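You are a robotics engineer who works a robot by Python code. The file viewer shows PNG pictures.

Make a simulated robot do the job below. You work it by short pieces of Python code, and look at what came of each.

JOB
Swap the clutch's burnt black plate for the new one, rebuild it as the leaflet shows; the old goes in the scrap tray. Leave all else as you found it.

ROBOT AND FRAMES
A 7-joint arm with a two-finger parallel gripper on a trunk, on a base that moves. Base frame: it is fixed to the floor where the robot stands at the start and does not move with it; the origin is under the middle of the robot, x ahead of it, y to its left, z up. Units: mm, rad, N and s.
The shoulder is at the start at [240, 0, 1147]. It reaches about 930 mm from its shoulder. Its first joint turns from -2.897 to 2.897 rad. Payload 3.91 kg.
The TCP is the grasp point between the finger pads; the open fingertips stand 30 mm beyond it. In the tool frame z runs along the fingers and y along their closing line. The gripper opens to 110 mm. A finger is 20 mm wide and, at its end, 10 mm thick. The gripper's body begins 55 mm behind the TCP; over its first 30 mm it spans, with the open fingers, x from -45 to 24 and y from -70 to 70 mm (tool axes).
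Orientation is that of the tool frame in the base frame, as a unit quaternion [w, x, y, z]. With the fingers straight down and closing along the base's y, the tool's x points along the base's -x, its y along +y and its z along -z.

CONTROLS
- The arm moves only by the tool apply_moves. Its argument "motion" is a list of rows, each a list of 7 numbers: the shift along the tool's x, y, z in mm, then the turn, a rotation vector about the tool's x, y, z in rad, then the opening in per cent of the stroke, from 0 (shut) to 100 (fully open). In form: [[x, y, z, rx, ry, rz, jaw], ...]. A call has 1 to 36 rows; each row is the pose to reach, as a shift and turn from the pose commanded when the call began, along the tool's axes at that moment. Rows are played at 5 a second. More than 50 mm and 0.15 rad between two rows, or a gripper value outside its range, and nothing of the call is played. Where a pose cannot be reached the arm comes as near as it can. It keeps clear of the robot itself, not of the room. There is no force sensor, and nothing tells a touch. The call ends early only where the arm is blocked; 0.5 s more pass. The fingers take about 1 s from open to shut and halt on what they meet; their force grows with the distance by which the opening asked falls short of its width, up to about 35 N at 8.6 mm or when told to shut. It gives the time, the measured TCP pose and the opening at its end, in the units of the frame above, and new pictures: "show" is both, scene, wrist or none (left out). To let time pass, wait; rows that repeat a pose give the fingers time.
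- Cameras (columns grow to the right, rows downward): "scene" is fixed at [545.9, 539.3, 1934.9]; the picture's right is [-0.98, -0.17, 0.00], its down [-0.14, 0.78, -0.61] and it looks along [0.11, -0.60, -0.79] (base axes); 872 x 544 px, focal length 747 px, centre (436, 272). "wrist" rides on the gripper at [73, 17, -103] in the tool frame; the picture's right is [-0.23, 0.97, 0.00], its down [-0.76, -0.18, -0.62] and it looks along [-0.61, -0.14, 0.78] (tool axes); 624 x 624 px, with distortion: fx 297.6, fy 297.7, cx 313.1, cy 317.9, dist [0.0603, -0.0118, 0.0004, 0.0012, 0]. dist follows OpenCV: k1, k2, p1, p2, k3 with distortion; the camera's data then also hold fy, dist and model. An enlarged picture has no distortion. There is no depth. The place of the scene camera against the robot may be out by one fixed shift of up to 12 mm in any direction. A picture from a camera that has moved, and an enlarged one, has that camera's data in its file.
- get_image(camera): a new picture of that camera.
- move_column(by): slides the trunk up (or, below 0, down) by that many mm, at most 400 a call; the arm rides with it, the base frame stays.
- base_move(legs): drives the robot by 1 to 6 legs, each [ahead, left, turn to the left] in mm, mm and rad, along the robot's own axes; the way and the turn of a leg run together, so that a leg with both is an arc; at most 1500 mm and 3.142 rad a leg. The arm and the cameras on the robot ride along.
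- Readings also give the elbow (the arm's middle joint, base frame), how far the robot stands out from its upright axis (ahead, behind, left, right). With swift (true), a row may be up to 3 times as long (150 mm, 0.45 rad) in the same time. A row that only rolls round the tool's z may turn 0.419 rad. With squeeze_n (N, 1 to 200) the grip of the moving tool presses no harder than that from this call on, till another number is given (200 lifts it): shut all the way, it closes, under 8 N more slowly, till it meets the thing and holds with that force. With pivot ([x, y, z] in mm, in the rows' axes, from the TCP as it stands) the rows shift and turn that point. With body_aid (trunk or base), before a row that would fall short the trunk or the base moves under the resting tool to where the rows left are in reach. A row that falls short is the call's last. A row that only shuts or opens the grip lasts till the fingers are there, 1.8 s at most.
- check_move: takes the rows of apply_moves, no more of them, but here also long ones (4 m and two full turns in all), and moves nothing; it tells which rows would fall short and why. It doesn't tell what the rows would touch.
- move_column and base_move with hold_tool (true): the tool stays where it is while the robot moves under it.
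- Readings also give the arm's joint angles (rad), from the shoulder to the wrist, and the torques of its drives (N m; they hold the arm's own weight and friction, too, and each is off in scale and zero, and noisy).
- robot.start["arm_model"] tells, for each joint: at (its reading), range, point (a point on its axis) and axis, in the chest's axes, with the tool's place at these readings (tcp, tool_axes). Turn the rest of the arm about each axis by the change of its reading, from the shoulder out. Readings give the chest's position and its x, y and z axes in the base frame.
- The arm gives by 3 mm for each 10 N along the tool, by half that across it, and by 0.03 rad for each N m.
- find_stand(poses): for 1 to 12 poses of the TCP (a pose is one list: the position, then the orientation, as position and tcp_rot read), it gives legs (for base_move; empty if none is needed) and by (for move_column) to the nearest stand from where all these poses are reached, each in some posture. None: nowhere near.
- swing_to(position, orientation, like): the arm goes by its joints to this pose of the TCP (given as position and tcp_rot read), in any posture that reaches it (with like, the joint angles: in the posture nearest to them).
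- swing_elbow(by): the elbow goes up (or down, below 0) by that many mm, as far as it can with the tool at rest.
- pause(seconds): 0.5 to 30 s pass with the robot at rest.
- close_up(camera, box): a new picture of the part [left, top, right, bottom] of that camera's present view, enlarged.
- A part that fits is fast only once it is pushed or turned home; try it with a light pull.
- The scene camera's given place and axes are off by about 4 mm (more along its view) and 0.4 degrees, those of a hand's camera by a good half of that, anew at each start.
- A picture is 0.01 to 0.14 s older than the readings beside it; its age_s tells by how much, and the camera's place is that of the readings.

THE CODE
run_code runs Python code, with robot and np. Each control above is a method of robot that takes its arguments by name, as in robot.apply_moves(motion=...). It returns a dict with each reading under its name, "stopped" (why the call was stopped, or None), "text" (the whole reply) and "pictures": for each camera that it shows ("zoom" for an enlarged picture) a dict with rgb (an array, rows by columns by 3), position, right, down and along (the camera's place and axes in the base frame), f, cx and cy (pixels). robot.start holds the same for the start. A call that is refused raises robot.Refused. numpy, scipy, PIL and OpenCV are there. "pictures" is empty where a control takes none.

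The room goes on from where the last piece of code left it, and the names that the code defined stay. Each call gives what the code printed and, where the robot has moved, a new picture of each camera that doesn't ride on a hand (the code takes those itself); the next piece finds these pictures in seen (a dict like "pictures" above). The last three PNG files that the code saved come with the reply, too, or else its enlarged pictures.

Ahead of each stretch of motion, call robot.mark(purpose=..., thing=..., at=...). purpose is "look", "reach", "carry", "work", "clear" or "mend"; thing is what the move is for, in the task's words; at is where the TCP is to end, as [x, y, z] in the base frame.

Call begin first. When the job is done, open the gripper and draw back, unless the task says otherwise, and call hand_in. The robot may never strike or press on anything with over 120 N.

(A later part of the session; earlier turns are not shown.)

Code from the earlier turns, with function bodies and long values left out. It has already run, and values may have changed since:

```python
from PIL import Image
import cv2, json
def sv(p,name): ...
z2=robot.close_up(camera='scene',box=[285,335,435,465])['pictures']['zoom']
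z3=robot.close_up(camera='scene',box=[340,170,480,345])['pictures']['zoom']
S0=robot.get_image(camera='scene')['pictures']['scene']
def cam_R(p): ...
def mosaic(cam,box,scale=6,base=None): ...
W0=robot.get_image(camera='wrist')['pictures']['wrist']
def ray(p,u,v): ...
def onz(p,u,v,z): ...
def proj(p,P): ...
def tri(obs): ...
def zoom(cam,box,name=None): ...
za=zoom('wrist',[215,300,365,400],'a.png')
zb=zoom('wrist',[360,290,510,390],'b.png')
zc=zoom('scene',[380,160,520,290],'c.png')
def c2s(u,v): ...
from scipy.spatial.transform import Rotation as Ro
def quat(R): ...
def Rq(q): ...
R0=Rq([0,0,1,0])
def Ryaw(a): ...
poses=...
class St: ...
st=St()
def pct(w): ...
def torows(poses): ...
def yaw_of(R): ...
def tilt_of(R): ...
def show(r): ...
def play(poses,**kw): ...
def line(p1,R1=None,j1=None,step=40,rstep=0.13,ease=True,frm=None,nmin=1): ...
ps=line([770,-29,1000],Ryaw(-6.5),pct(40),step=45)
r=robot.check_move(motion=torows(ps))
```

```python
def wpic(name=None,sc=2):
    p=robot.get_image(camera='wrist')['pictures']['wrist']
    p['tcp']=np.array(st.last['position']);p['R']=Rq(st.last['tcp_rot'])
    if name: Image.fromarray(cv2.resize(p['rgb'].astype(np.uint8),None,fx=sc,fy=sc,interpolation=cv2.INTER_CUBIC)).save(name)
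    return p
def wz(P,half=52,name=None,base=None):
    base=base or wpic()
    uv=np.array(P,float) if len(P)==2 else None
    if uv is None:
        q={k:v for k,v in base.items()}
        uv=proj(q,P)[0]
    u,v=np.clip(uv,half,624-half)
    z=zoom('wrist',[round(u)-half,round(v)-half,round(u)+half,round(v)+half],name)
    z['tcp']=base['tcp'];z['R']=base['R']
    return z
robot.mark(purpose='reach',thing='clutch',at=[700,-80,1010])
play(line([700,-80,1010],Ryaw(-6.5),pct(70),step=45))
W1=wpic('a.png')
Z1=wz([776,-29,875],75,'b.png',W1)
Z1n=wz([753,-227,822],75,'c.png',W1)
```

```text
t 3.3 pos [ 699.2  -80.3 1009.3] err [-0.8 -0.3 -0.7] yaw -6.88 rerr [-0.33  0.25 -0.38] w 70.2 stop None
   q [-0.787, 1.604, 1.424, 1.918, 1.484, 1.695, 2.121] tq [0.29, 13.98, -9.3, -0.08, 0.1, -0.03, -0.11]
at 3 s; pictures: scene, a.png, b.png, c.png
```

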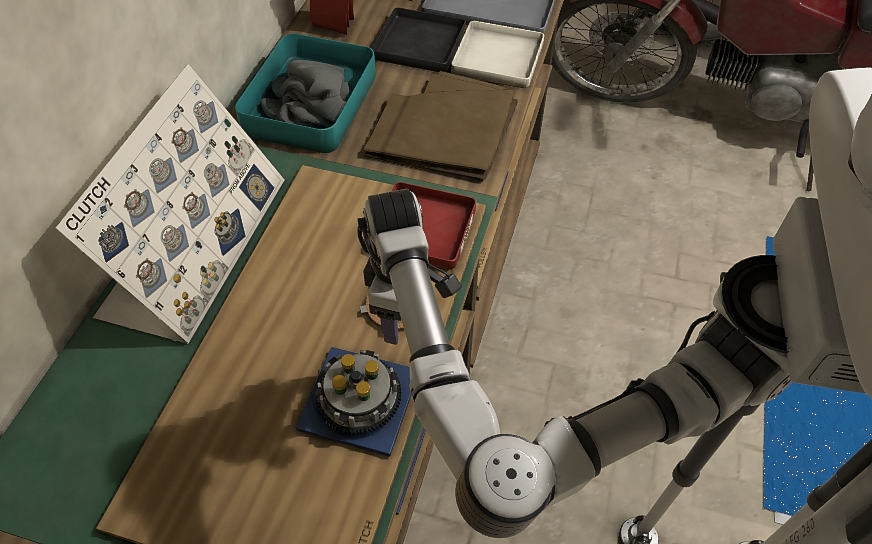

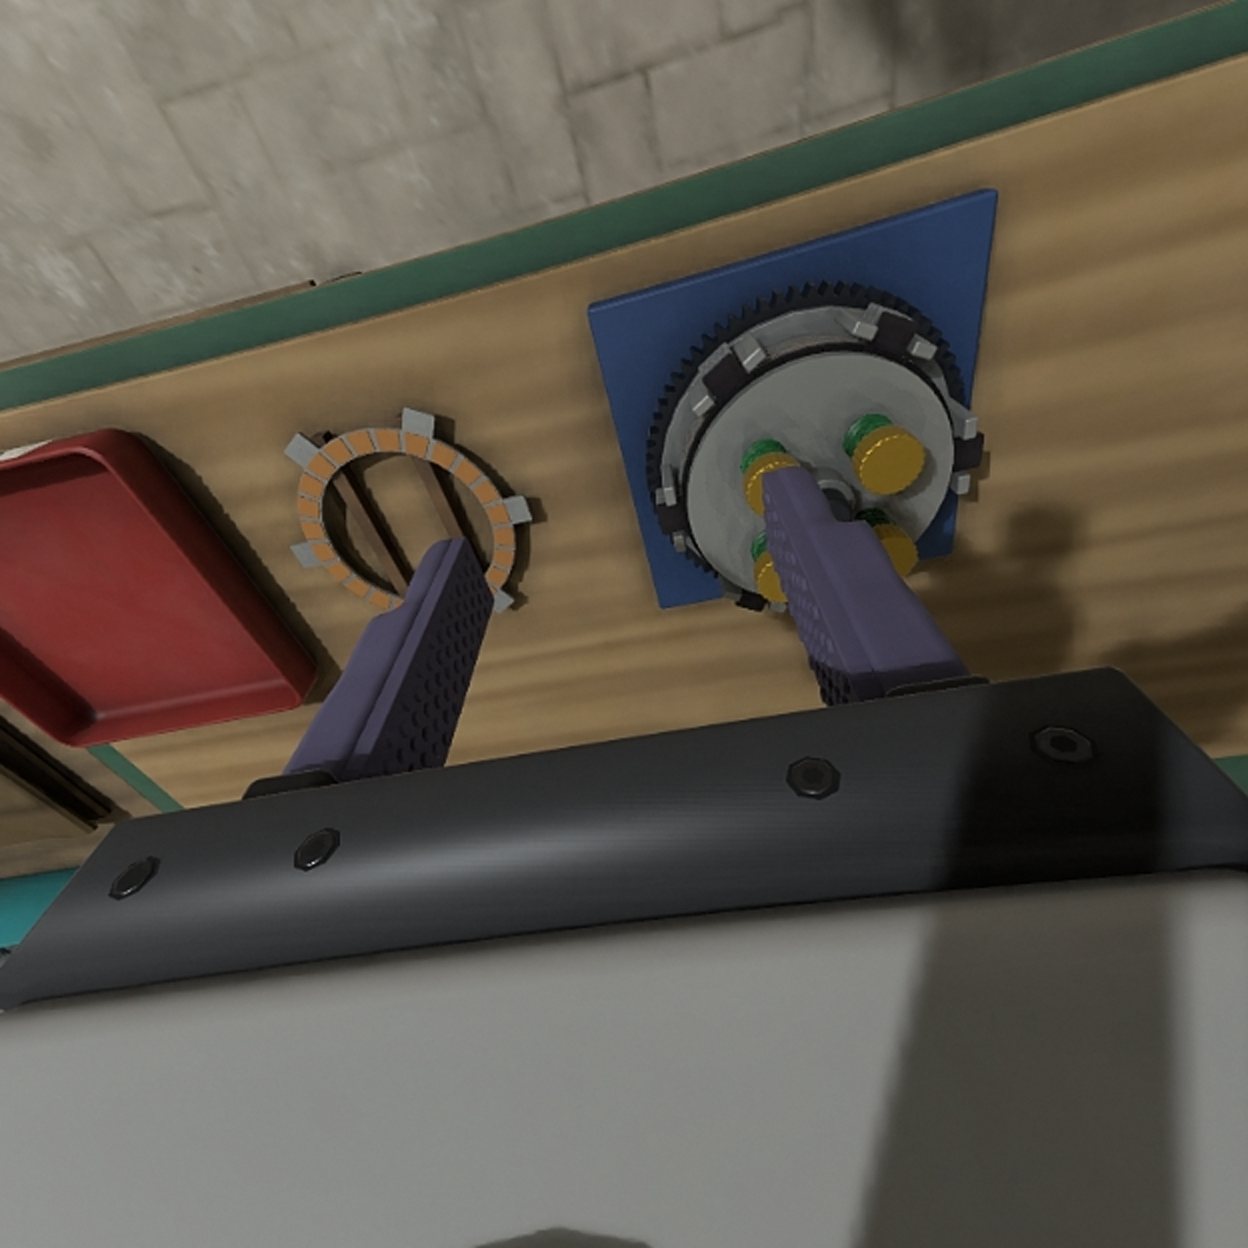

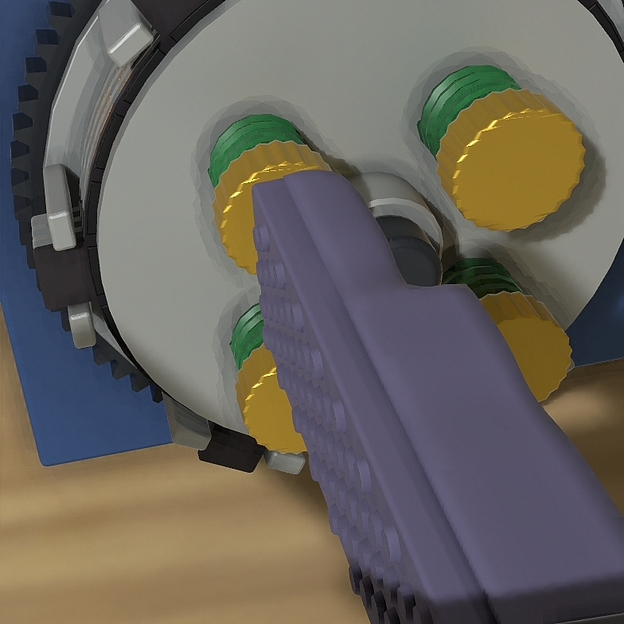

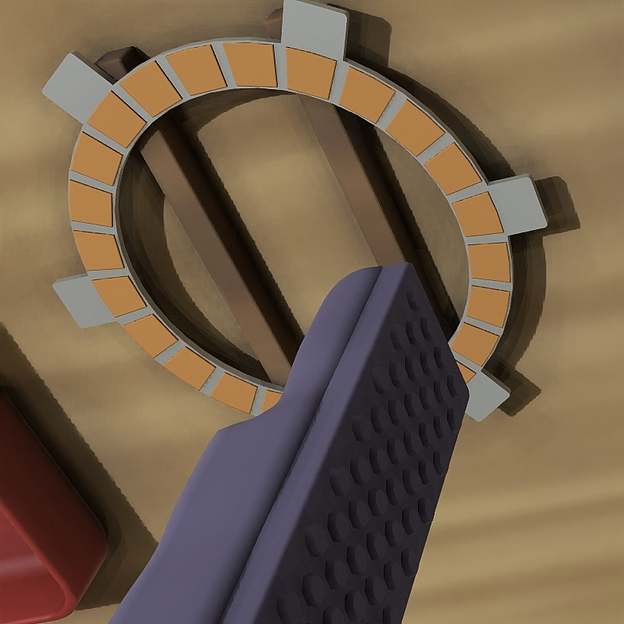

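```python
Z1b=wz([700,40,820],52,None,W1); Z1c=wz([690,-95,820],52,None,W1)
robot.mark(purpose='reach',thing='clutch',at=[762,-29,965])
play(line([762,-29,965],Ryaw(-6.5),pct(70),step=35))
W2=wpic('a.png')
def wmos(box,scale=6,base=None):
    base=base or wpic()
    # undistorted mosaic; box in undistorted px
    l,t,r,b=box
    W=int((r-l)*scale);H=int((b-t)*scale)
    out=np.zeros((H,W,3),np.uint8)
    tw=104
    for x in np.arange(l-2,r,tw-12):
        for y in np.arange(t-2,b,tw-12):
            x0=int(np.clip(x,0,624-tw));y0=int(np.clip(y,0,624-tw))
            z=robot.close_up(camera='wrist',box=[x0,y0,x0+tw,y0+tw])['pictures']['zoom']
            F=base['f']*scale;CX=(base['cx']-l)*scale;CY=(base['cy']-t)*scale
            Kz=np.array([[z['f'],0,z['cx']],[0,z['f'],z['cy']],[0,0,1.]]);Ko=np.array([[F,0,CX],[0,F,CY],[0,0,1.]])
            Hh=Ko@np.linalg.inv(cam_R(base))@cam_R(z)@np.linalg.inv(Kz)
            w=cv2.warpPerspective(z['rgb'].astype(np.uint8),Hh,(W,H),flags=cv2.INTER_CUBIC)
            m=cv2.warpPerspective(np.ones(z['rgb'].shape[:2],np.uint8)*255,Hh,(W,H))
            m=cv2.erode(m,np.ones((5,5),np.uint8))>250
            out[m]=w[m]
    return dict(rgb=out,position=base['position'],right=base['right'],down=base['down'],along=base['along'],f=F,cx=CX,cy=CY,tcp=base['tcp'],R=base['R'])
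print({k:v for k,v in Z1.items() if k!='rgb'})
M2=wmos([200,130,440,350],6,W2);sv(M2,'b.png')
```

```text
t 4.6 pos [760.7 -30.  965. ] err [-1.3 -1.   0. ] yaw -6.88 rerr [-0.33  0.25 -0.38] w 70.2 stop None
   q [-0.803, 1.553, 1.506, 1.721, 1.573, 1.637, 2.342] tq [0.14, 15.57, -9.66, 0.61, 0.11, -0.05, -0.06]
{'position': array([ 628.5,  -52.2, 1113.6]), 'right': array([ 0.3417,  0.9398, -0.008 ]), 'down': array([ 0.7384, -0.2632,  0.6208]), 'along': array([ 0.5813, -0.218 , -0.7839]), 'f': 1248.9, 'cx': -29.8, 'cy': 522.9, 'age_s': 0.064, 'tcp': array([ 699.2,  -80.3, 1009.3]), 'R': array([[-0.99278924,  0.11979388, -0.00435367],
       [ 0.11981789,  0.99277923, -0.0057502 ],
       [ 0.00363339, -0.00623039, -0.99997399]])}
at 5 s; pictures: scene, a.png, b.png
```

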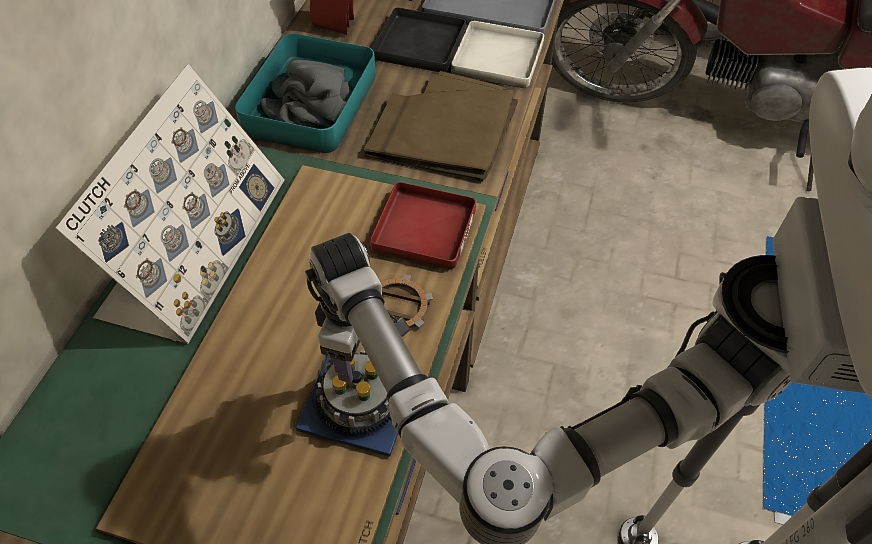

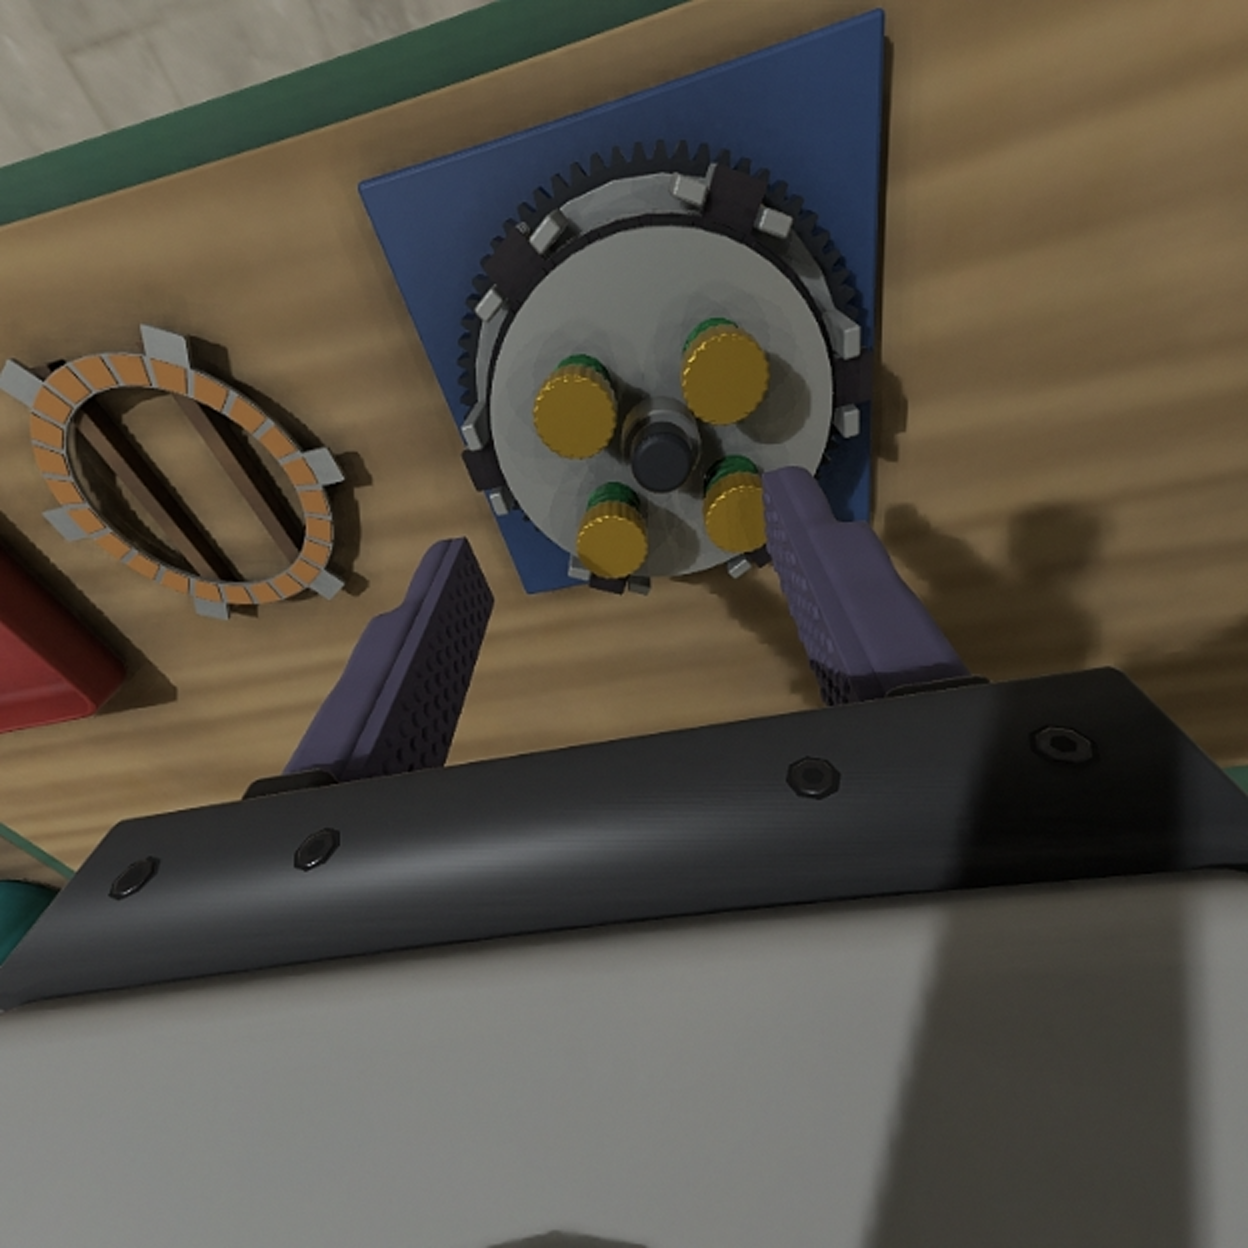

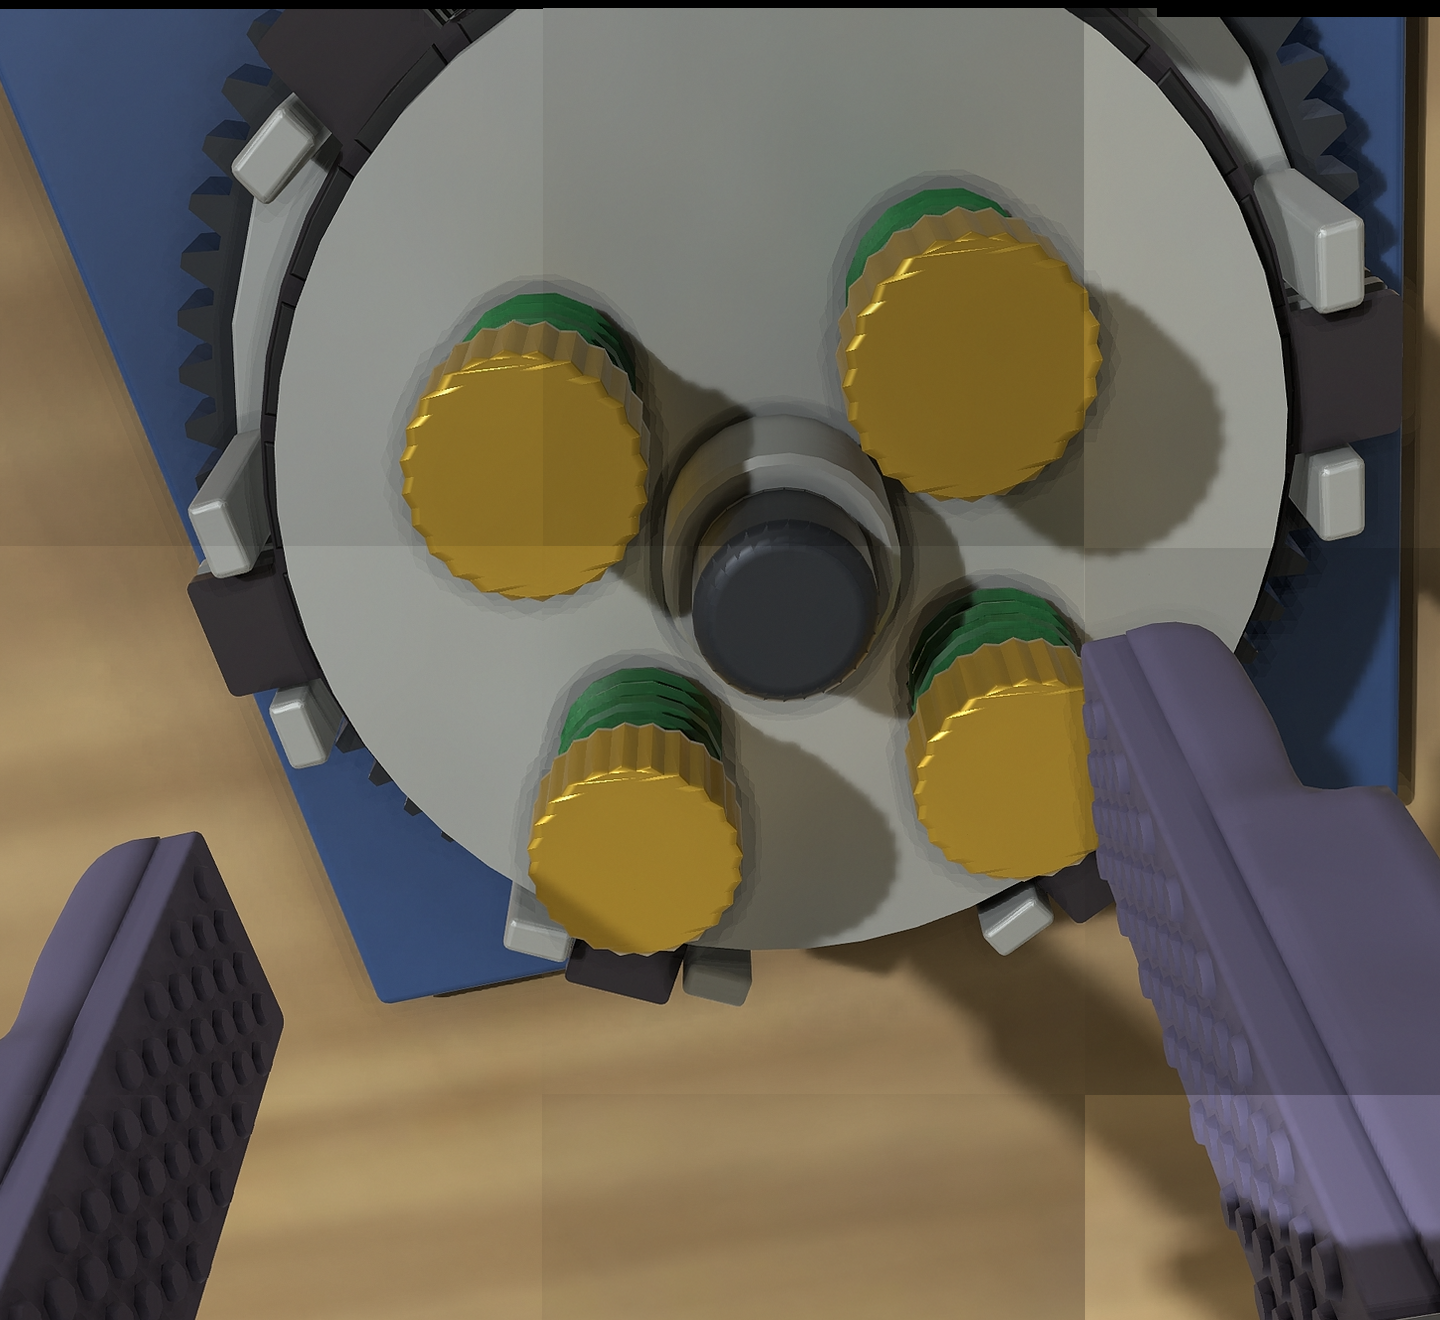

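```python
def tool2base(p,v): return p['tcp']+np.array(v,float)@p['R'].T
for v in [(10,-35.1,30),(-10,-35.1,30),(10,35.1,30)]:
    print(v,proj(M2,tool2base(M2,v)).round(0))
for uv in [(198,832),(283,1022),(1083,645)]:
    o,d=ray(M2,*uv); o=M2['R'].T@(o-M2['tcp']); d=M2['R'].T@d
    print(uv,[(o+d*(z-o[2])/d[2]).round(1) for z in (28,30,32)])
# two-view points
print('knob3',tri([(Z1,516,170),(M2,972,366)]))
print('b2',tri([(W1,590/2,312/2),(W2,361/2,189/2)]))
print('b3',tri([(W1,996/2,194/2),(W2,882/2,13/2)]))
print('b1',tri([(Z1,44,466),(M2,385,1003)]))
print('post',tri([(Z1,61,231),(M2,221,537)]))
print('post',tri([(Z1,82,331),(M2,300,733)]))
print('tab',tri([(Z1,201,459),(M2,566,978)]))
print('newtab',tri([(Z1n,530,176),(W2,327/2,447/2)]),tri([(Z1n,547,227),(W2,344/2,477/2)]),tri([(Z1n,284,0),(W2,140/2,325/2)]))
```

```text
(10, -35.1, 30) [[243. 814.]]
(-10, -35.1, 30) [[ 325. 1006.]]
(10, 35.1, 30) [[1084.  634.]]
(198, 832) [array([ 10.2, -38.6,  28. ]), array([  9.3, -39.4,  30. ]), array([  8.3, -40.3,  32. ])]
(283, 1022) [array([ -9.6, -38.6,  28. ]), array([-10.9, -39.5,  30. ]), array([-12.1, -40.3,  32. ])]
(1083, 645) [array([10.1, 34.7, 28. ]), array([ 9.1, 35. , 30. ]), array([ 8.2, 35.2, 32. ])]
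knob3 (array([739.84106274,   4.15948981, 909.07034434]), [0.58, 0.58])
b2 (array([671.10991722, -86.75029796, 830.32523947]), [0.86, 0.86])
b3 (array([688.7739221 ,  69.62522743, 828.51908726]), [0.46, 0.46])
b1 (array([ 826.6913108 , -104.87055388,  831.35426763]), [0.86, 0.86])
post (array([738.89254714, -74.92215492, 878.25340281]), [0.68, 0.68])
post (array([762.24844873, -77.49532044, 878.58902426]), [0.64, 0.64])
tab (array([804.12297495, -61.40567503, 878.22076794]), [0.76, 0.76])
newtab (array([ 735.22323603, -149.41072474,  831.44390291]), [0.73, 0.73]) (array([ 748.23482384, -150.8148491 ,  832.3429792 ]), [0.2, 0.2]) (array([ 678.37051185, -182.49930645,  831.49124961]), [0.74, 0.74])
at 5 s; pictures: none, as the robot has not moved
```

```python
from scipy.optimize import least_squares
from scipy.ndimage import map_coordinates, gaussian_filter
def circ(c,r,n=72,a0=0,a1=360):
    a=np.radians(np.linspace(a0,a1,n,endpoint=(a1-a0<360)))
    return np.array(c)+r*np.stack([np.cos(a),np.sin(a),0*a],1)
def fitc(p,pts,z):
    P=np.array([onz(p,u,v,z) for u,v in pts])
    A=np.c_[2*P[:,:2],np.ones(len(P))];b=(P[:,:2]**2).sum(1)
    s=np.linalg.lstsq(A,b,rcond=None)[0];c=s[:2];r=np.sqrt(s[2]+c@c)
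    return np.r_[c,z].round(2),round(r,2),(np.linalg.norm(P[:,:2]-c,axis=1)-r).round(2)
def draw(p,curves,name,crop=None,sc=1):
    im=np.ascontiguousarray(p['rgb'].astype(np.uint8).copy())
    if sc!=1: im=cv2.resize(im,None,fx=sc,fy=sc,interpolation=cv2.INTER_CUBIC)
    cols=[(255,0,0),(0,255,255),(255,0,255),(0,255,0),(255,255,255),(255,255,0)]
    for i,c in enumerate(curves):
        uv=(proj(p,c)+0.5)*sc-0.5
        for q in uv:
            if np.all(np.abs(q)<1e4): cv2.circle(im,(int(round(q[0]*16)),int(round(q[1]*16))),20,cols[i%6],-1,cv2.LINE_AA,4)
    if crop is not None: im=im[int(crop[1]*sc):int(crop[3]*sc),int(crop[0]*sc):int(crop[2]*sc)]
    Image.fromarray(im).save(name)
kp={'K2':[(400,465),(407,510),(435,562),(510,599),(543,601),(604,570),(640,520),(644,455),(607,390),(520,351),(438,382)],
'K3':[(1103,361),(1095,395),(1060,457),(1000,494),(965,501),(900,485),(851,424),(843,362),(880,275),(975,232),(1065,268)],
'K1':[(529,850),(536,893),(570,934),(648,956),(700,938),(738,890),(742,848),(705,790),(628,767),(560,789)],
'K4':[(914,770),(925,823),(960,865),(1022,881),(1078,860),(1018,678),(945,704)]}
for z in (900,905,909):
    cs=[fitc(M2,v,z) for v in kp.values()]
    print(z,[(c[0][:2],c[1]) for c in cs]); C=np.mean([c[0] for c in cs],0);print(' centre',C, 'side',np.linalg.norm(cs[0][0]-cs[1][0]),np.linalg.norm(cs[0][0]-cs[2][0]))
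    for zp in (z+3,z,z-3,z-6): print('  pin',fitc(M2,[(693,610),(720,672),(785,699),(850,672),(877,605),(850,545),(785,520),(720,545)],zp)[:2])
    for zp in (z-28,z-32,z-36): print('  pp',fitc(M2,[(275,450),(305,280),(400,100),(1200,150),(1288,420),(1265,580),(800,948),(450,843),(320,640),(950,915)],zp))
```

```text
900 [(array([738.86, -37.96]), np.float64(11.55)), (array([743.55,   3.97]), np.float64(11.64)), (array([780.81, -42.56]), np.float64(11.65)), (array([ 7.8507e+02, -6.0000e-01]), np.float64(11.84))]
 centre [762.0725 -19.2875 900.    ] side 42.19148018261506 42.201451396841726
  pin (array([758.07, -18.44, 903.  ]), np.float64(8.91))
  pin (array([759.29, -18.71, 900.  ]), np.float64(9.07))
  pin (array([760.5 , -18.97, 897.  ]), np.float64(9.24))
  pin (array([761.71, -19.24, 894.  ]), np.float64(9.4))
  pp (array([761.09, -19.02, 872.  ]), np.float64(55.38), array([-0.09, -0.01,  0.88, -0.54,  0.02,  0.19, -0.03,  0.73, -1.26,
        0.08]))
  pp (array([762.51, -19.33, 868.  ]), np.float64(56.51), array([-0.09, -0.01,  0.9 , -0.55,  0.02,  0.19, -0.03,  0.74, -1.29,
        0.08]))
  pp (array([763.94, -19.64, 864.  ]), np.float64(57.63), array([-0.09, -0.01,  0.92, -0.56,  0.02,  0.2 , -0.03,  0.76, -1.31,
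        0.08]))
905 [(array([737.44, -36.94]), np.float64(11.21)), (array([741.99,   3.74]), np.float64(11.29)), (array([778.15, -41.41]), np.float64(11.31)), (array([ 7.8229e+02, -6.9000e-01]), np.float64(11.49))]
 centre [759.9675 -18.825  905.    ] side 40.93366462949536 40.95467006337609
  pin (array([756.05, -18.  , 908.  ]), np.float64(8.64))
  pin (array([757.26, -18.26, 905.  ]), np.float64(8.81))
  pin (array([758.48, -18.53, 902.  ]), np.float64(8.97))
  pin (array([759.69, -18.79, 899.  ]), np.float64(9.13))
  pp (array([759.31, -18.64, 877.  ]), np.float64(53.97), array([-0.08, -0.01,  0.86, -0.53,  0.02,  0.18, -0.03,  0.71, -1.23,
        0.08]))
  pp (array([760.73, -18.95, 873.  ]), np.float64(55.1), array([-0.09, -0.01,  0.88, -0.54,  0.02,  0.19, -0.03,  0.72, -1.26,
        0.08]))
  pp (array([762.16, -19.26, 869.  ]), np.float64(56.22), array([-0.09, -0.01,  0.89, -0.55,  0.02,  0.19, -0.03,  0.74, -1.28,
        0.08]))
909 [(array([736.31, -36.14]), np.float64(10.94)), (array([740.75,   3.56]), np.float64(11.02)), (array([776.02, -40.49]), np.float64(11.03)), (array([ 7.8006e+02, -7.7000e-01]), np.float64(11.21))]
 centre [758.285 -18.46  909.   ] side 39.94751056073458 39.947548109990464
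  pin (array([754.43, -17.65, 912.  ]), np.float64(8.43))
  pin (array([755.65, -17.91, 909.  ]), np.float64(8.59))
  pin (array([756.86, -18.18, 906.  ]), np.float64(8.75))
  pin (array([758.07, -18.44, 903.  ]), np.float64(8.91))
  pp (array([757.88, -18.33, 881.  ]), np.float64(52.85), array([-0.08, -0.01,  0.84, -0.52,  0.02,  0.18, -0.03,  0.69, -1.2 ,
        0.08]))
  pp (array([759.31, -18.64, 877.  ]), np.float64(53.97), array([-0.08, -0.01,  0.86, -0.53,  0.02,  0.18, -0.03,  0.71, -1.23,
        0.08]))
  pp (array([760.73, -18.95, 873.  ]), np.float64(55.1), array([-0.09, -0.01,  0.88, -0.54,  0.02,  0.19, -0.03,  0.72, -1.26,
        0.08]))
at 5 s; pictures: none, as the robot has not moved
```

```python
def zat(p,u,v,P):
    o,d=ray(p,u,v); t=(np.array(P[:2])-o[:2])@d[:2]/(d[:2]@d[:2]); return (o+t*d)
e=onz(M2,628,767,909);print('knob bottom',zat(M2,628,724,e))
cam=M2['position'][:2]
Cc=np.array([758.3,-18.5]);u=(cam-Cc)/np.linalg.norm(cam-Cc)
for r_ in (12,12.5): print('boss',r_,zat(M2,780,415,Cc+u*r_),zat(M2,782,453,Cc+u*r_))
print('pin bottom',zat(M2,785,488,Cc+u*9))
Ft=zoom('wrist',[190,250,294,354]);Ft['tcp']=W2['tcp'];Ft['R']=W2['R']
robot.mark(purpose='reach',thing='knob 1 of the clutch',at=[740.5,6,934])
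play(line([741.2,6.4,950],Ryaw(-6.5),pct(33),step=15))
W3=wpic()
M3=wmos([230,180,410,360],6,W3);sv(M3,'b.png')
```

```text
knob bottom [765.4185919 -37.5606765 899.5188703]
boss 12 [746.85902358 -14.45806687 881.291021  ] [746.81753603 -14.70504253 893.02961143]
boss 12.5 [746.3680564  -14.36438888 882.93911201] [746.32693351 -14.60919377 894.57452729]
pin bottom [749.74242173 -15.38753652 894.14876329]
t 5.8 pos [740.8   5.6 949.1] err [-0.4 -0.8 -0.9] yaw -6.77 rerr [ 0.1  -0.24 -0.27] w 32.7 stop None
   q [-0.918, 1.511, 1.52, 1.813, 1.621, 1.632, 2.367] tq [0.44, 13.79, -9.32, 0.94, 0.03, -0.02, 0.01]
at 6 s; pictures: scene, b.png
```

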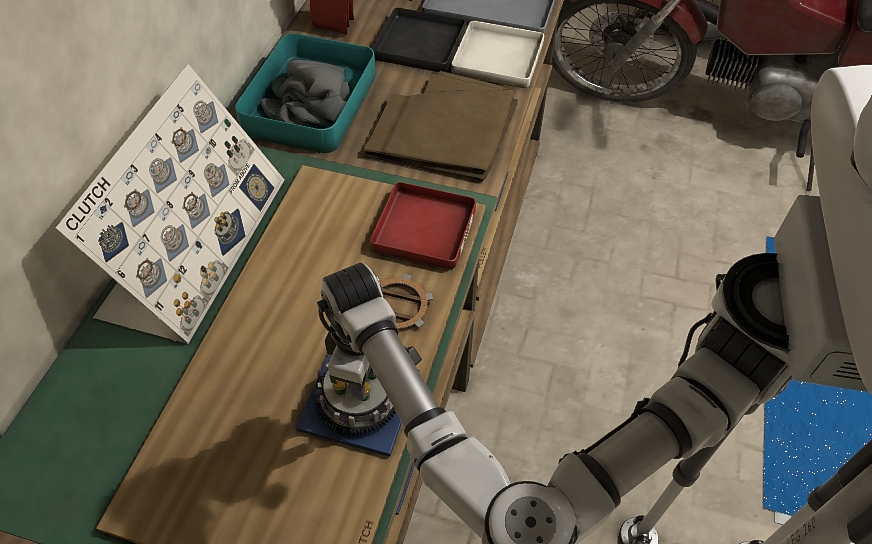

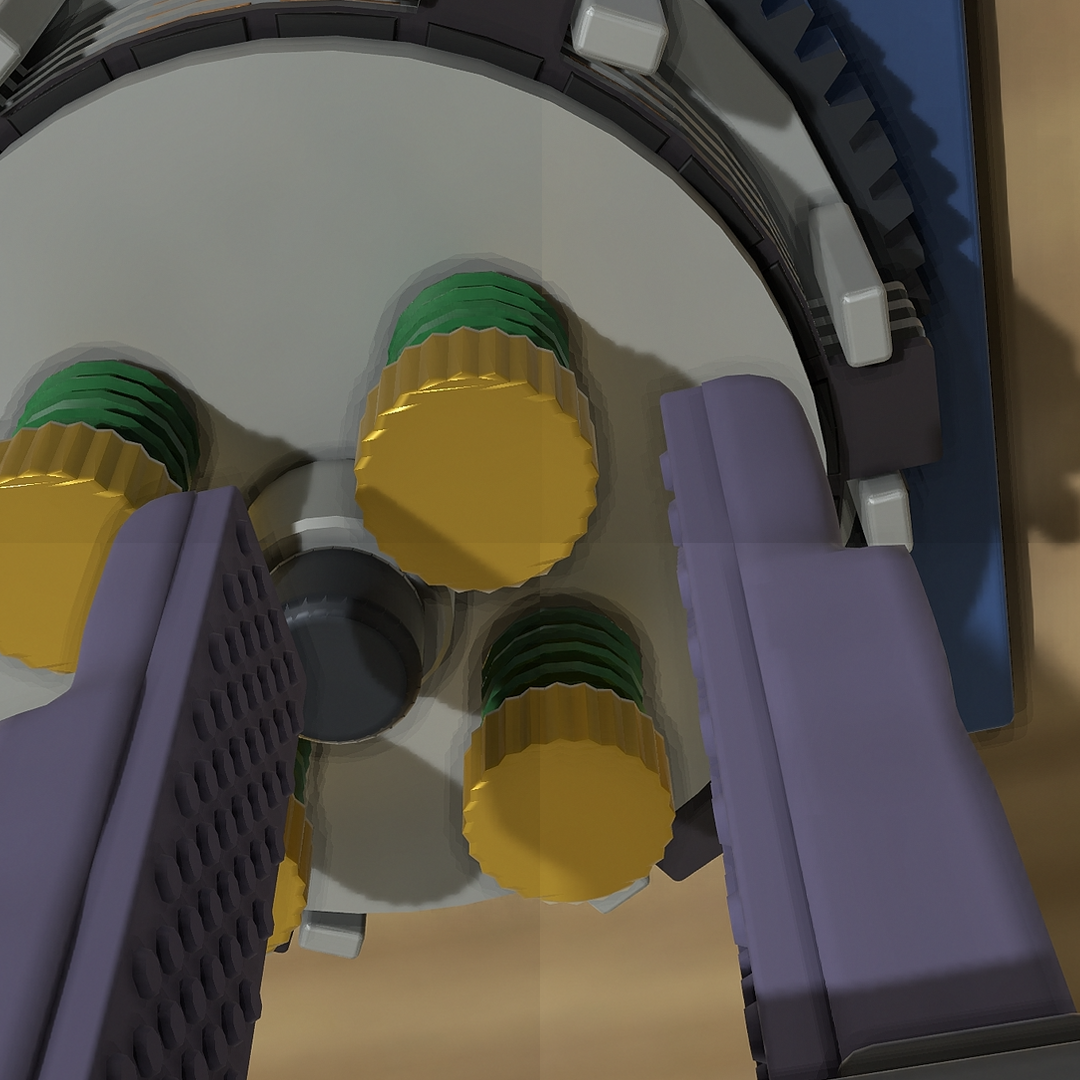

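```python
def intool(p,u,v,z):
    o,d=ray(p,u,v); o=p['R'].T@(o-p['tcp']); d=p['R'].T@d
    return o+d*(z-o[2])/d[2]
for uv in [(235,487),(305,690),(660,394)]:
    print(uv,[intool(M3,*uv,z).round(1) for z in (26,28,30,32)])
k3=[(355,483),(364,525),(410,572),(468,592),(515,587),(570,545),(598,478),(590,437),(540,385),(470,371),(395,402)]
k4=[(463,815),(478,860),(530,897),(580,902),(640,880),(673,830),(670,790),(580,738),(495,760)]
for z in (905,907,909,911):
    a=fitc(M3,k3,z);b=fitc(M3,k4,z);print(a[:2],b[:2],np.linalg.norm(a[0]-b[0]), (M3['R'].T@(a[0]-M3['tcp'])).round(1))
print(tri([(M3,476,482),(M2,972,366),(Z1,516,170)]))
print(tri([(M3,868,326),(M2,1339,268)]),tri([(M3,886,513),(M2,1343,497)]))
print(st.last['text'])
```

```text
(235, 487) [array([ 11.9, -19.4,  26. ]), array([ 10.9, -20. ,  28. ]), array([ 10. , -20.5,  30. ]), array([  9. , -21.1,  32. ])]
(305, 690) [array([ -8.3, -19.7,  26. ]), array([ -9.5, -20.2,  28. ]), array([-10.8, -20.8,  30. ]), array([-12. , -21.4,  32. ])]
(660, 394) [array([12. , 15.3, 26. ]), array([11.1, 15.2, 28. ]), array([10.1, 15.2, 30. ]), array([ 9.2, 15.2, 32. ])]
(array([742.28,   2.66, 905.  ]), np.float64(11.17)) (array([782.68,  -1.89, 905.  ]), np.float64(11.17)) 40.65541169389382 [-1.6 -2.8 44.1]
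(array([741.28,   3.04, 907.  ]), np.float64(11.02)) (array([781.14,  -1.45, 907.  ]), np.float64(11.01)) 40.11208920014016 [-0.6 -2.6 42.1]
(array([740.29,   3.42, 909.  ]), np.float64(10.86)) (array([779.6 ,  -1.01, 909.  ]), np.float64(10.86)) 39.55882960857164 [ 0.4 -2.3 40.1]
(array([739.3,   3.8, 911. ]), np.float64(10.71)) (array([ 7.7805e+02, -5.7000e-01,  9.1100e+02]), np.float64(10.71)) 38.99563308884727 [ 1.4 -2.  38.1]
(array([739.33736663,   3.89521038, 910.25081656]), [0.16, 0.58, 0.64])
(array([753.51754687,  41.70213392, 876.08266652]), [0.29, 0.29]) (array([776.93591944,  39.21781881, 874.67988384]), [0.81, 0.81])
time_s: 5.8
position: [740.8, 5.6, 949.1]
tcp_rot: [0.002, 0.059, 0.998, 0.001]
gripper_width: 32.7
joint angles: [-0.918, 1.511, 1.52, 1.813, 1.621, 1.632, 2.367]
joint torques: [0.44, 13.79, -9.32, 0.94, 0.03, -0.02, 0.01]
elbow: [486.8, 264.7, 1130.5]
joints allow a turn about the tool's z of: [0.524, -5.411]
trunk travel left (down, up): [-662.0, 20.0]
robot x, y, heading: [1.0, 3.8, 0.004]
stands out: [791.0, 340.0, 340.0, 340.0]
chest position: [139.1, 0.7, 1153.8]
chest axes: [[1.0, 0.0, 0.0], [0.0, 1.0, -0.0001], [0.0, 0.0001, 1.0]]
at 6 s; pictures: none, as the robot has not moved
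```

```python
W0['tcp']=np.array([311.3,-297.3,1139.7]);W0['R']=R0
def crop(p,u,v,h,sc):
    M=np.array([[sc,0,-(u-h)*sc],[0,sc,-(v-h)*sc]],float)
    return cv2.warpAffine(p['rgb'].astype(np.uint8),M,(int(2*h*sc),int(2*h*sc)),flags=cv2.INTER_CUBIC)
def grid(im,n=50):
    im=im.copy()
    for k in range(0,im.shape[0],n): im[k,::4]=(255,255,255)
    for k in range(0,im.shape[1],n): im[::4,k]=(255,255,255)
    return im
row1=np.hstack([grid(crop(W0,194,277,10,20)),grid(crop(M2,198,832,60,10/3)),grid(crop(M3,235,487,60,10/3))])
row2=np.hstack([grid(crop(W0,427,226,10,20)),grid(crop(M2,1083,645,60,10/3)),grid(crop(M3,660,394,60,10/3))])
Image.fromarray(np.vstack([row1,row2])).save('a.png')
for z in (24,26,28,30):
    a=[intool(W0,194,277,z),intool(M2,198,832,z),intool(M3,235,487,z)];b=[intool(W0,426.5,226,z),intool(M2,1083,645,z),intool(M3,660,394,z)]
    print(z,[(round(y[1]-x[1]-w,2),round((y[1]+x[1])/2,2),round(x[0],1),round(y[0],1)) for x,y,w in zip(a,b,(110,70,33))])
```

```text
24 [(np.float64(0.48), np.float64(-1.54), np.float64(12.7), np.float64(12.9)), (np.float64(1.03), np.float64(-1.37), np.float64(12.1), np.float64(12.0)), (np.float64(1.12), np.float64(-1.78), np.float64(12.8), np.float64(13.0))]
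26 [(np.float64(2.21), np.float64(-1.83), np.float64(11.8), np.float64(12.0)), (np.float64(2.14), np.float64(-1.66), np.float64(11.2), np.float64(11.0)), (np.float64(1.65), np.float64(-2.07), np.float64(11.9), np.float64(12.0))]
28 [(np.float64(3.95), np.float64(-2.13), np.float64(10.8), np.float64(11.0)), (np.float64(3.26), np.float64(-1.94), np.float64(10.2), np.float64(10.1)), (np.float64(2.19), np.float64(-2.36), np.float64(10.9), np.float64(11.1))]
30 [(np.float64(5.68), np.float64(-2.42), np.float64(9.9), np.float64(10.1)), (np.float64(4.37), np.float64(-2.23), np.float64(9.3), np.float64(9.1)), (np.float64(2.72), np.float64(-2.65), np.float64(10.0), np.float64(10.1))]
at 6 s; pictures: a.png
```

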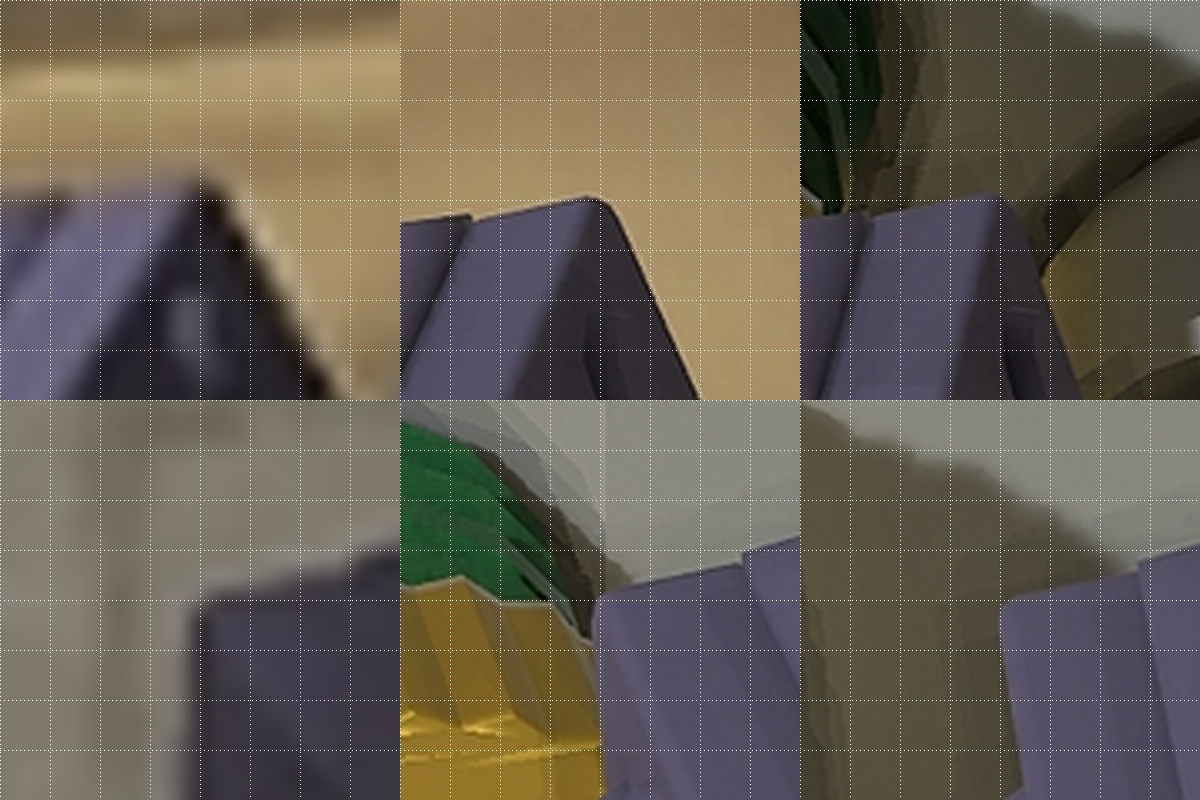

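```python
for W in (W0,W1,W2,W3):
    print((W['R'].T@(W['position']-W['tcp'])).round(2), np.degrees(Ro.from_matrix((W['R'].T@cam_R(W))@(R0.T@cam_R(W0)).T).as_rotvec()).round(3))
Rct=R0.T@cam_R(W0); U,_,Vt=np.linalg.svd(Rct);Rct=U@Vt;print(Rct)
pct_=R0.T@(W0['position']-W0['tcp'])
def intool(p,u,v,z):
    o,d=ray(p,u,v); d=Rct@(cam_R(p).T@d);o=pct_
    return o+d*(z-o[2])/d[2]
for z in (24,25,26,28,30):
    a=[intool(W0,194.2,275.9,z),intool(M2,199,830.5,z),intool(M3,235,485,z)];b=[intool(W0,426.6,226,z),intool(M2,1081,644,z),intool(M3,660,394,z)]
    print(z,np.array([(y[1]-x[1]-w,(y[1]+x[1])/2,x[0],y[0]) for x,y,w in zip(a,b,(110,70,33))]).round(2).tolist(), intool(M2,284,1022,z).round(1),intool(M3,305,690,z).round(1))
```

```text
[  73.3   17.3 -103.4] [-0. -0.  0.]
[  73.94   18.78 -104.15] [ 0.062  0.056 -0.114]
[  72.71   17.01 -103.64] [ 0.012 -0.006 -0.16 ]
[  73.55   16.63 -103.25] [-0.02  -0.093 -0.09 ]
[[-2.28592725e-01 -7.61442875e-01 -6.06588916e-01]
 [ 9.73522128e-01 -1.78909366e-01 -1.42288809e-01]
 [-1.79638590e-04 -6.23053919e-01  7.82178868e-01]]
24 [[0.13, -1.32, 13.29, 12.92], [0.62, -1.19, 13.1, 12.75], [1.08, -1.24, 13.0, 12.92]] [ -6.2 -36.7  24. ] [ -7.  -18.6  24. ]
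25 [[0.99, -1.47, 12.82, 12.44], [1.17, -1.34, 12.63, 12.27], [1.34, -1.38, 12.53, 12.45]] [ -6.8 -37.1  25. ] [ -7.6 -18.9  25. ]
26 [[1.85, -1.61, 12.35, 11.97], [1.73, -1.48, 12.16, 11.8], [1.61, -1.53, 12.06, 11.97]] [ -7.5 -37.5  26. ] [ -8.2 -19.2  26. ]
28 [[3.58, -1.91, 11.41, 11.02], [2.83, -1.77, 11.21, 10.85], [2.15, -1.82, 11.11, 11.03]] [ -8.7 -38.4  28. ] [ -9.5 -19.8  28. ]
30 [[5.31, -2.2, 10.46, 10.07], [3.94, -2.06, 10.27, 9.9], [2.68, -2.11, 10.16, 10.08]] [ -9.9 -39.2  30. ] [-10.8 -20.3  30. ]
at 6 s; pictures: none, as the robot has not moved
```

```python
cal=dict(dt=np.array([-2.2,1.5,4.3]),dr=np.zeros(3))
def fix(p,cal=None):
    cal=cal or globals()['cal']
    raw=p.get('raw',p)
    q=dict(raw);q['raw']=raw
    Rc=cam_R(raw);U,_,Vt=np.linalg.svd(Rc);Rc=U@Vt
    Rt=Rc@Rct.T; tcp=np.array(raw['position'])-Rt@pct_
    # rotation about the fingertip point
    dR=Ro.from_rotvec(cal['dr']).as_matrix();F=np.array([0,0,30.])
    pos_t=F+dR@(pct_+cal['dt']-F)
    Rn=Rt@dR@Rct
    q.update(position=tcp+Rt@pos_t,right=Rn[:,0],down=Rn[:,1],along=Rn[:,2],tcp=tcp,R=Rt,tcp_read=raw.get('tcp'))
    return q
def intool(p,u,v,z):
    o,d=ray(p,u,v); o=p['R'].T@(o-p['tcp']); d=p['R'].T@d
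    return o+d*(z-o[2])/d[2]
for W,l in zip((W1,W2,W3),st.log):
    q=fix(W);print('cmd',l[0],'cam-tcp',(q['tcp']-l[0]).round(2),'read',(l[2]-l[0]).round(2),np.degrees(Ro.from_matrix(q['R']@l[1].T).as_rotvec()).round(2))
F2,F3,F1=fix(M2),fix(M3),fix(Z1)
print(tri([(F3,476,482),(F2,972,366),(F1,516,170)]))
for z in (902,903,904,905):
    a=fitc(F3,k3,z);b=fitc(F3,k4,z);print(a[:2],b[:2],np.linalg.norm(a[0]-b[0]).round(2), (F3['R'].T@(a[0]-F3['tcp'])).round(1), fitc(F2,kp['K3'],z)[:2])
```

```text
cmd [ 700.  -80. 1010.] cam-tcp [-1.31  1.29 -0.01] read [-0.8 -0.3 -0.7] [-0.39  0.31 -0.27]
cmd [762. -29. 965.] cam-tcp [-0.67 -1.18  0.25] read [-1.3 -1.   0. ] [-0.34  0.24 -0.22]
cmd [741.2   6.4 950. ] cam-tcp [-0.51 -1.31 -0.94] read [-0.4 -0.8 -0.9] [ 0.11 -0.33 -0.18]
(array([741.73247338,   5.11492257, 905.86082327]), [0.15, 0.56, 0.65])
(array([744.03,   4.16, 902.  ]), np.float64(11.07)) (array([ 7.8408e+02, -3.6000e-01,  9.0200e+02]), np.float64(11.07)) 40.3 [-3.2 -0.7 47.1] (array([743.93,   4.89, 902.  ]), np.float64(11.2))
(array([743.53,   4.35, 903.  ]), np.float64(10.99)) (array([ 7.8331e+02, -1.4000e-01,  9.0300e+02]), np.float64(10.99)) 40.03 [-2.7 -0.5 46.1] (array([743.62,   4.84, 903.  ]), np.float64(11.13))
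(array([743.04,   4.54, 904.  ]), np.float64(10.92)) (array([7.8254e+02, 8.0000e-02, 9.0400e+02]), np.float64(10.92)) 39.75 [-2.2 -0.4 45.1] (array([743.3,   4.8, 904. ]), np.float64(11.06))
(array([742.54,   4.73, 905.  ]), np.float64(10.84)) (array([7.8177e+02, 3.0000e-01, 9.0500e+02]), np.float64(10.84)) 39.48 [-1.6 -0.3 44.1] (array([742.99,   4.75, 905.  ]), np.float64(10.99))
at 6 s; pictures: none, as the robot has not moved
```

```python
def look(box=(240,190,390,340),name='b.png',sc=6):
    W=wpic(); M=fix(wmos(box,sc,W))
    if name: sv(M,name)
    print('cam-tcp',M['tcp'].round(2),'err',(M['tcp']-st.p).round(2),'rerr',np.degrees(Ro.from_matrix(M['R']@st.R.T).as_rotvec()).round(2))
    return M
robot.mark(purpose='reach',thing='knob 1 of the clutch',at=[743.8,5.2,929])
play(line([743.8,5.2,929],None,pct(30),step=12))
M4=look()
```

```text
t 6.8 pos [743.4   6.7 927.9] err [-0.4  1.5 -1.1] yaw -6.65 rerr [ 0.11 -0.12 -0.15] w 29.8 stop None
   q [-0.911, 1.487, 1.555, 1.799, 1.651, 1.604, 2.374] tq [0.05, 14.79, -9.73, 0.94, 0.0, 0.03, -0.08]
cam-tcp [743.85   5.15 928.58] err [ 0.05 -0.05 -0.42] rerr [ 0.08 -0.25 -0.17]
at 7 s; pictures: scene, b.png
```

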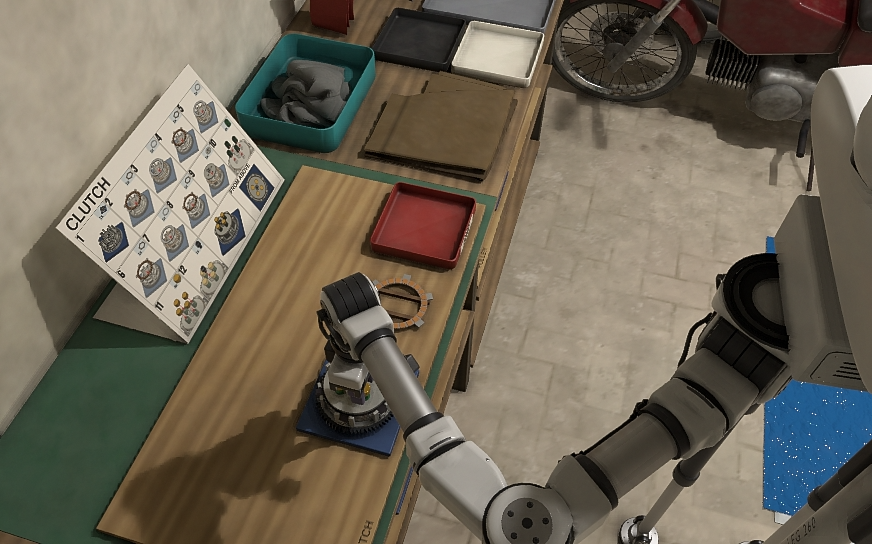

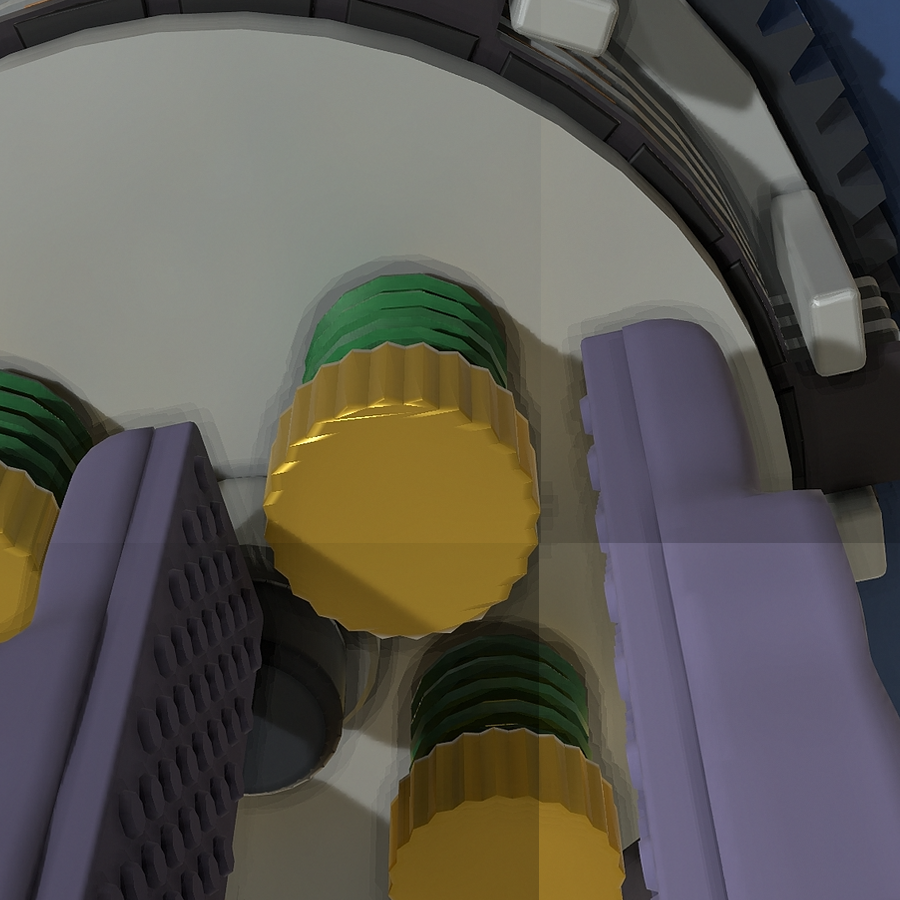

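```python
def hsv(p): return cv2.cvtColor(p['rgb'].astype(np.uint8),cv2.COLOR_RGB2HSV).astype(int)
def ymask(p):
    h=hsv(p); return ((h[...,0]>=15)&(h[...,0]<=30)&(h[...,1]>165)&(h[...,2]>45)).astype(np.uint8)
def cylhull(p,c,r,h,ax=(0,0)):
    Rr=Ro.from_rotvec([ax[0],ax[1],0]).as_matrix()
    P=np.vstack([circ([0,0,0],r,48),circ([0,0,-h],r,48)])@Rr.T+np.array(c)
    uv=proj(p,P).astype(np.float32)
    return cv2.convexHull(uv)
def fitknob(p,c0,r=11,h=10,fixz=None,mask=None,verbose=True):
    m=ymask(p) if mask is None else mask
    m=cv2.morphologyEx(m,cv2.MORPH_CLOSE,np.ones((7,7),np.uint8))
    n,lab=cv2.connectedComponents(m)
    u,v=proj(p,np.array(c0)-[0,0,2])[0].round().astype(int)
    l=lab[v,u]
    if l==0: print('no blob');return None
    cnt=max(cv2.findContours((lab==l).astype(np.uint8),cv2.RETR_EXTERNAL,cv2.CHAIN_APPROX_NONE)[0],key=len)
    pts=cv2.convexHull(cnt)[:,0].astype(float)
    def res(x):
        c=[x[0],x[1],x[2] if fixz is None else fixz]
        H=cylhull(p,c,r,h)
        return np.array([cv2.pointPolygonTest(H,(float(a),float(b)),True) for a,b in pts])
    s=least_squares(res,np.array(c0,float),loss='cauchy',f_scale=2,diff_step=None,x_scale=1,jac=lambda x:np.stack([(res(x+e*0.05)-res(x-e*0.05))/0.1 for e in np.eye(3)],1))
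    c=s.x.copy()
    if fixz is not None:c[2]=fixz
    if verbose: print('knob',c.round(2),'tool',(p['R'].T@(c-p['tcp'])).round(2),'n',len(pts),'med res',np.median(np.abs(s.fun)).round(2))
    return c
for M in (F2,F3,M4):
    for h in (9.5,10): fitknob(M,[743.4,4.6,903.7],h=h)
robot.mark(purpose='work',thing='knob 1 of the clutch',at=[743.8,5.2,929])
play([(st.p,st.R,0)],squeeze_n=30)
M5=look()
fitknob(M5,[743.4,4.6,903.7])
```

```text
knob [745.65   5.43 897.91] tool [19.5  33.96 67.2 ] n 35 med res 2.99
knob [745.65   5.43 897.9 ] tool [19.5  33.96 67.21] n 35 med res 2.9
knob [744.62   3.81 901.12] tool [-3.79 -0.94 47.96] n 30 med res 0.86
knob [745.14   3.62 900.28] tool [-4.33 -1.07 48.8 ] n 30 med res 1.14
knob [744.3    4.06 903.22] tool [-0.47 -1.08 25.35] n 36 med res 0.84
knob [744.78   3.88 902.58] tool [-0.97 -1.2  26.  ] n 36 med res 1.02
t 8.2 pos [744.2   6.4 928.3] err [ 0.4  1.2 -0.7] yaw -6.77 rerr [-0.01 -0.11 -0.27] w 20.6 stop None
   q [-0.911, 1.487, 1.555, 1.799, 1.651, 1.602, 2.374] tq [0.35, 14.11, -9.46, 0.67, 0.15, 0.11, -0.07]
cam-tcp [743.15   3.94 927.62] err [-0.65 -1.26 -1.38] rerr [-0.07 -0.15 -0.2 ]
knob [744.39   3.21 900.92] tool [-1.25 -0.55 26.7 ] n 28 med res 0.75
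at 8 s; pictures: scene, b.png
```

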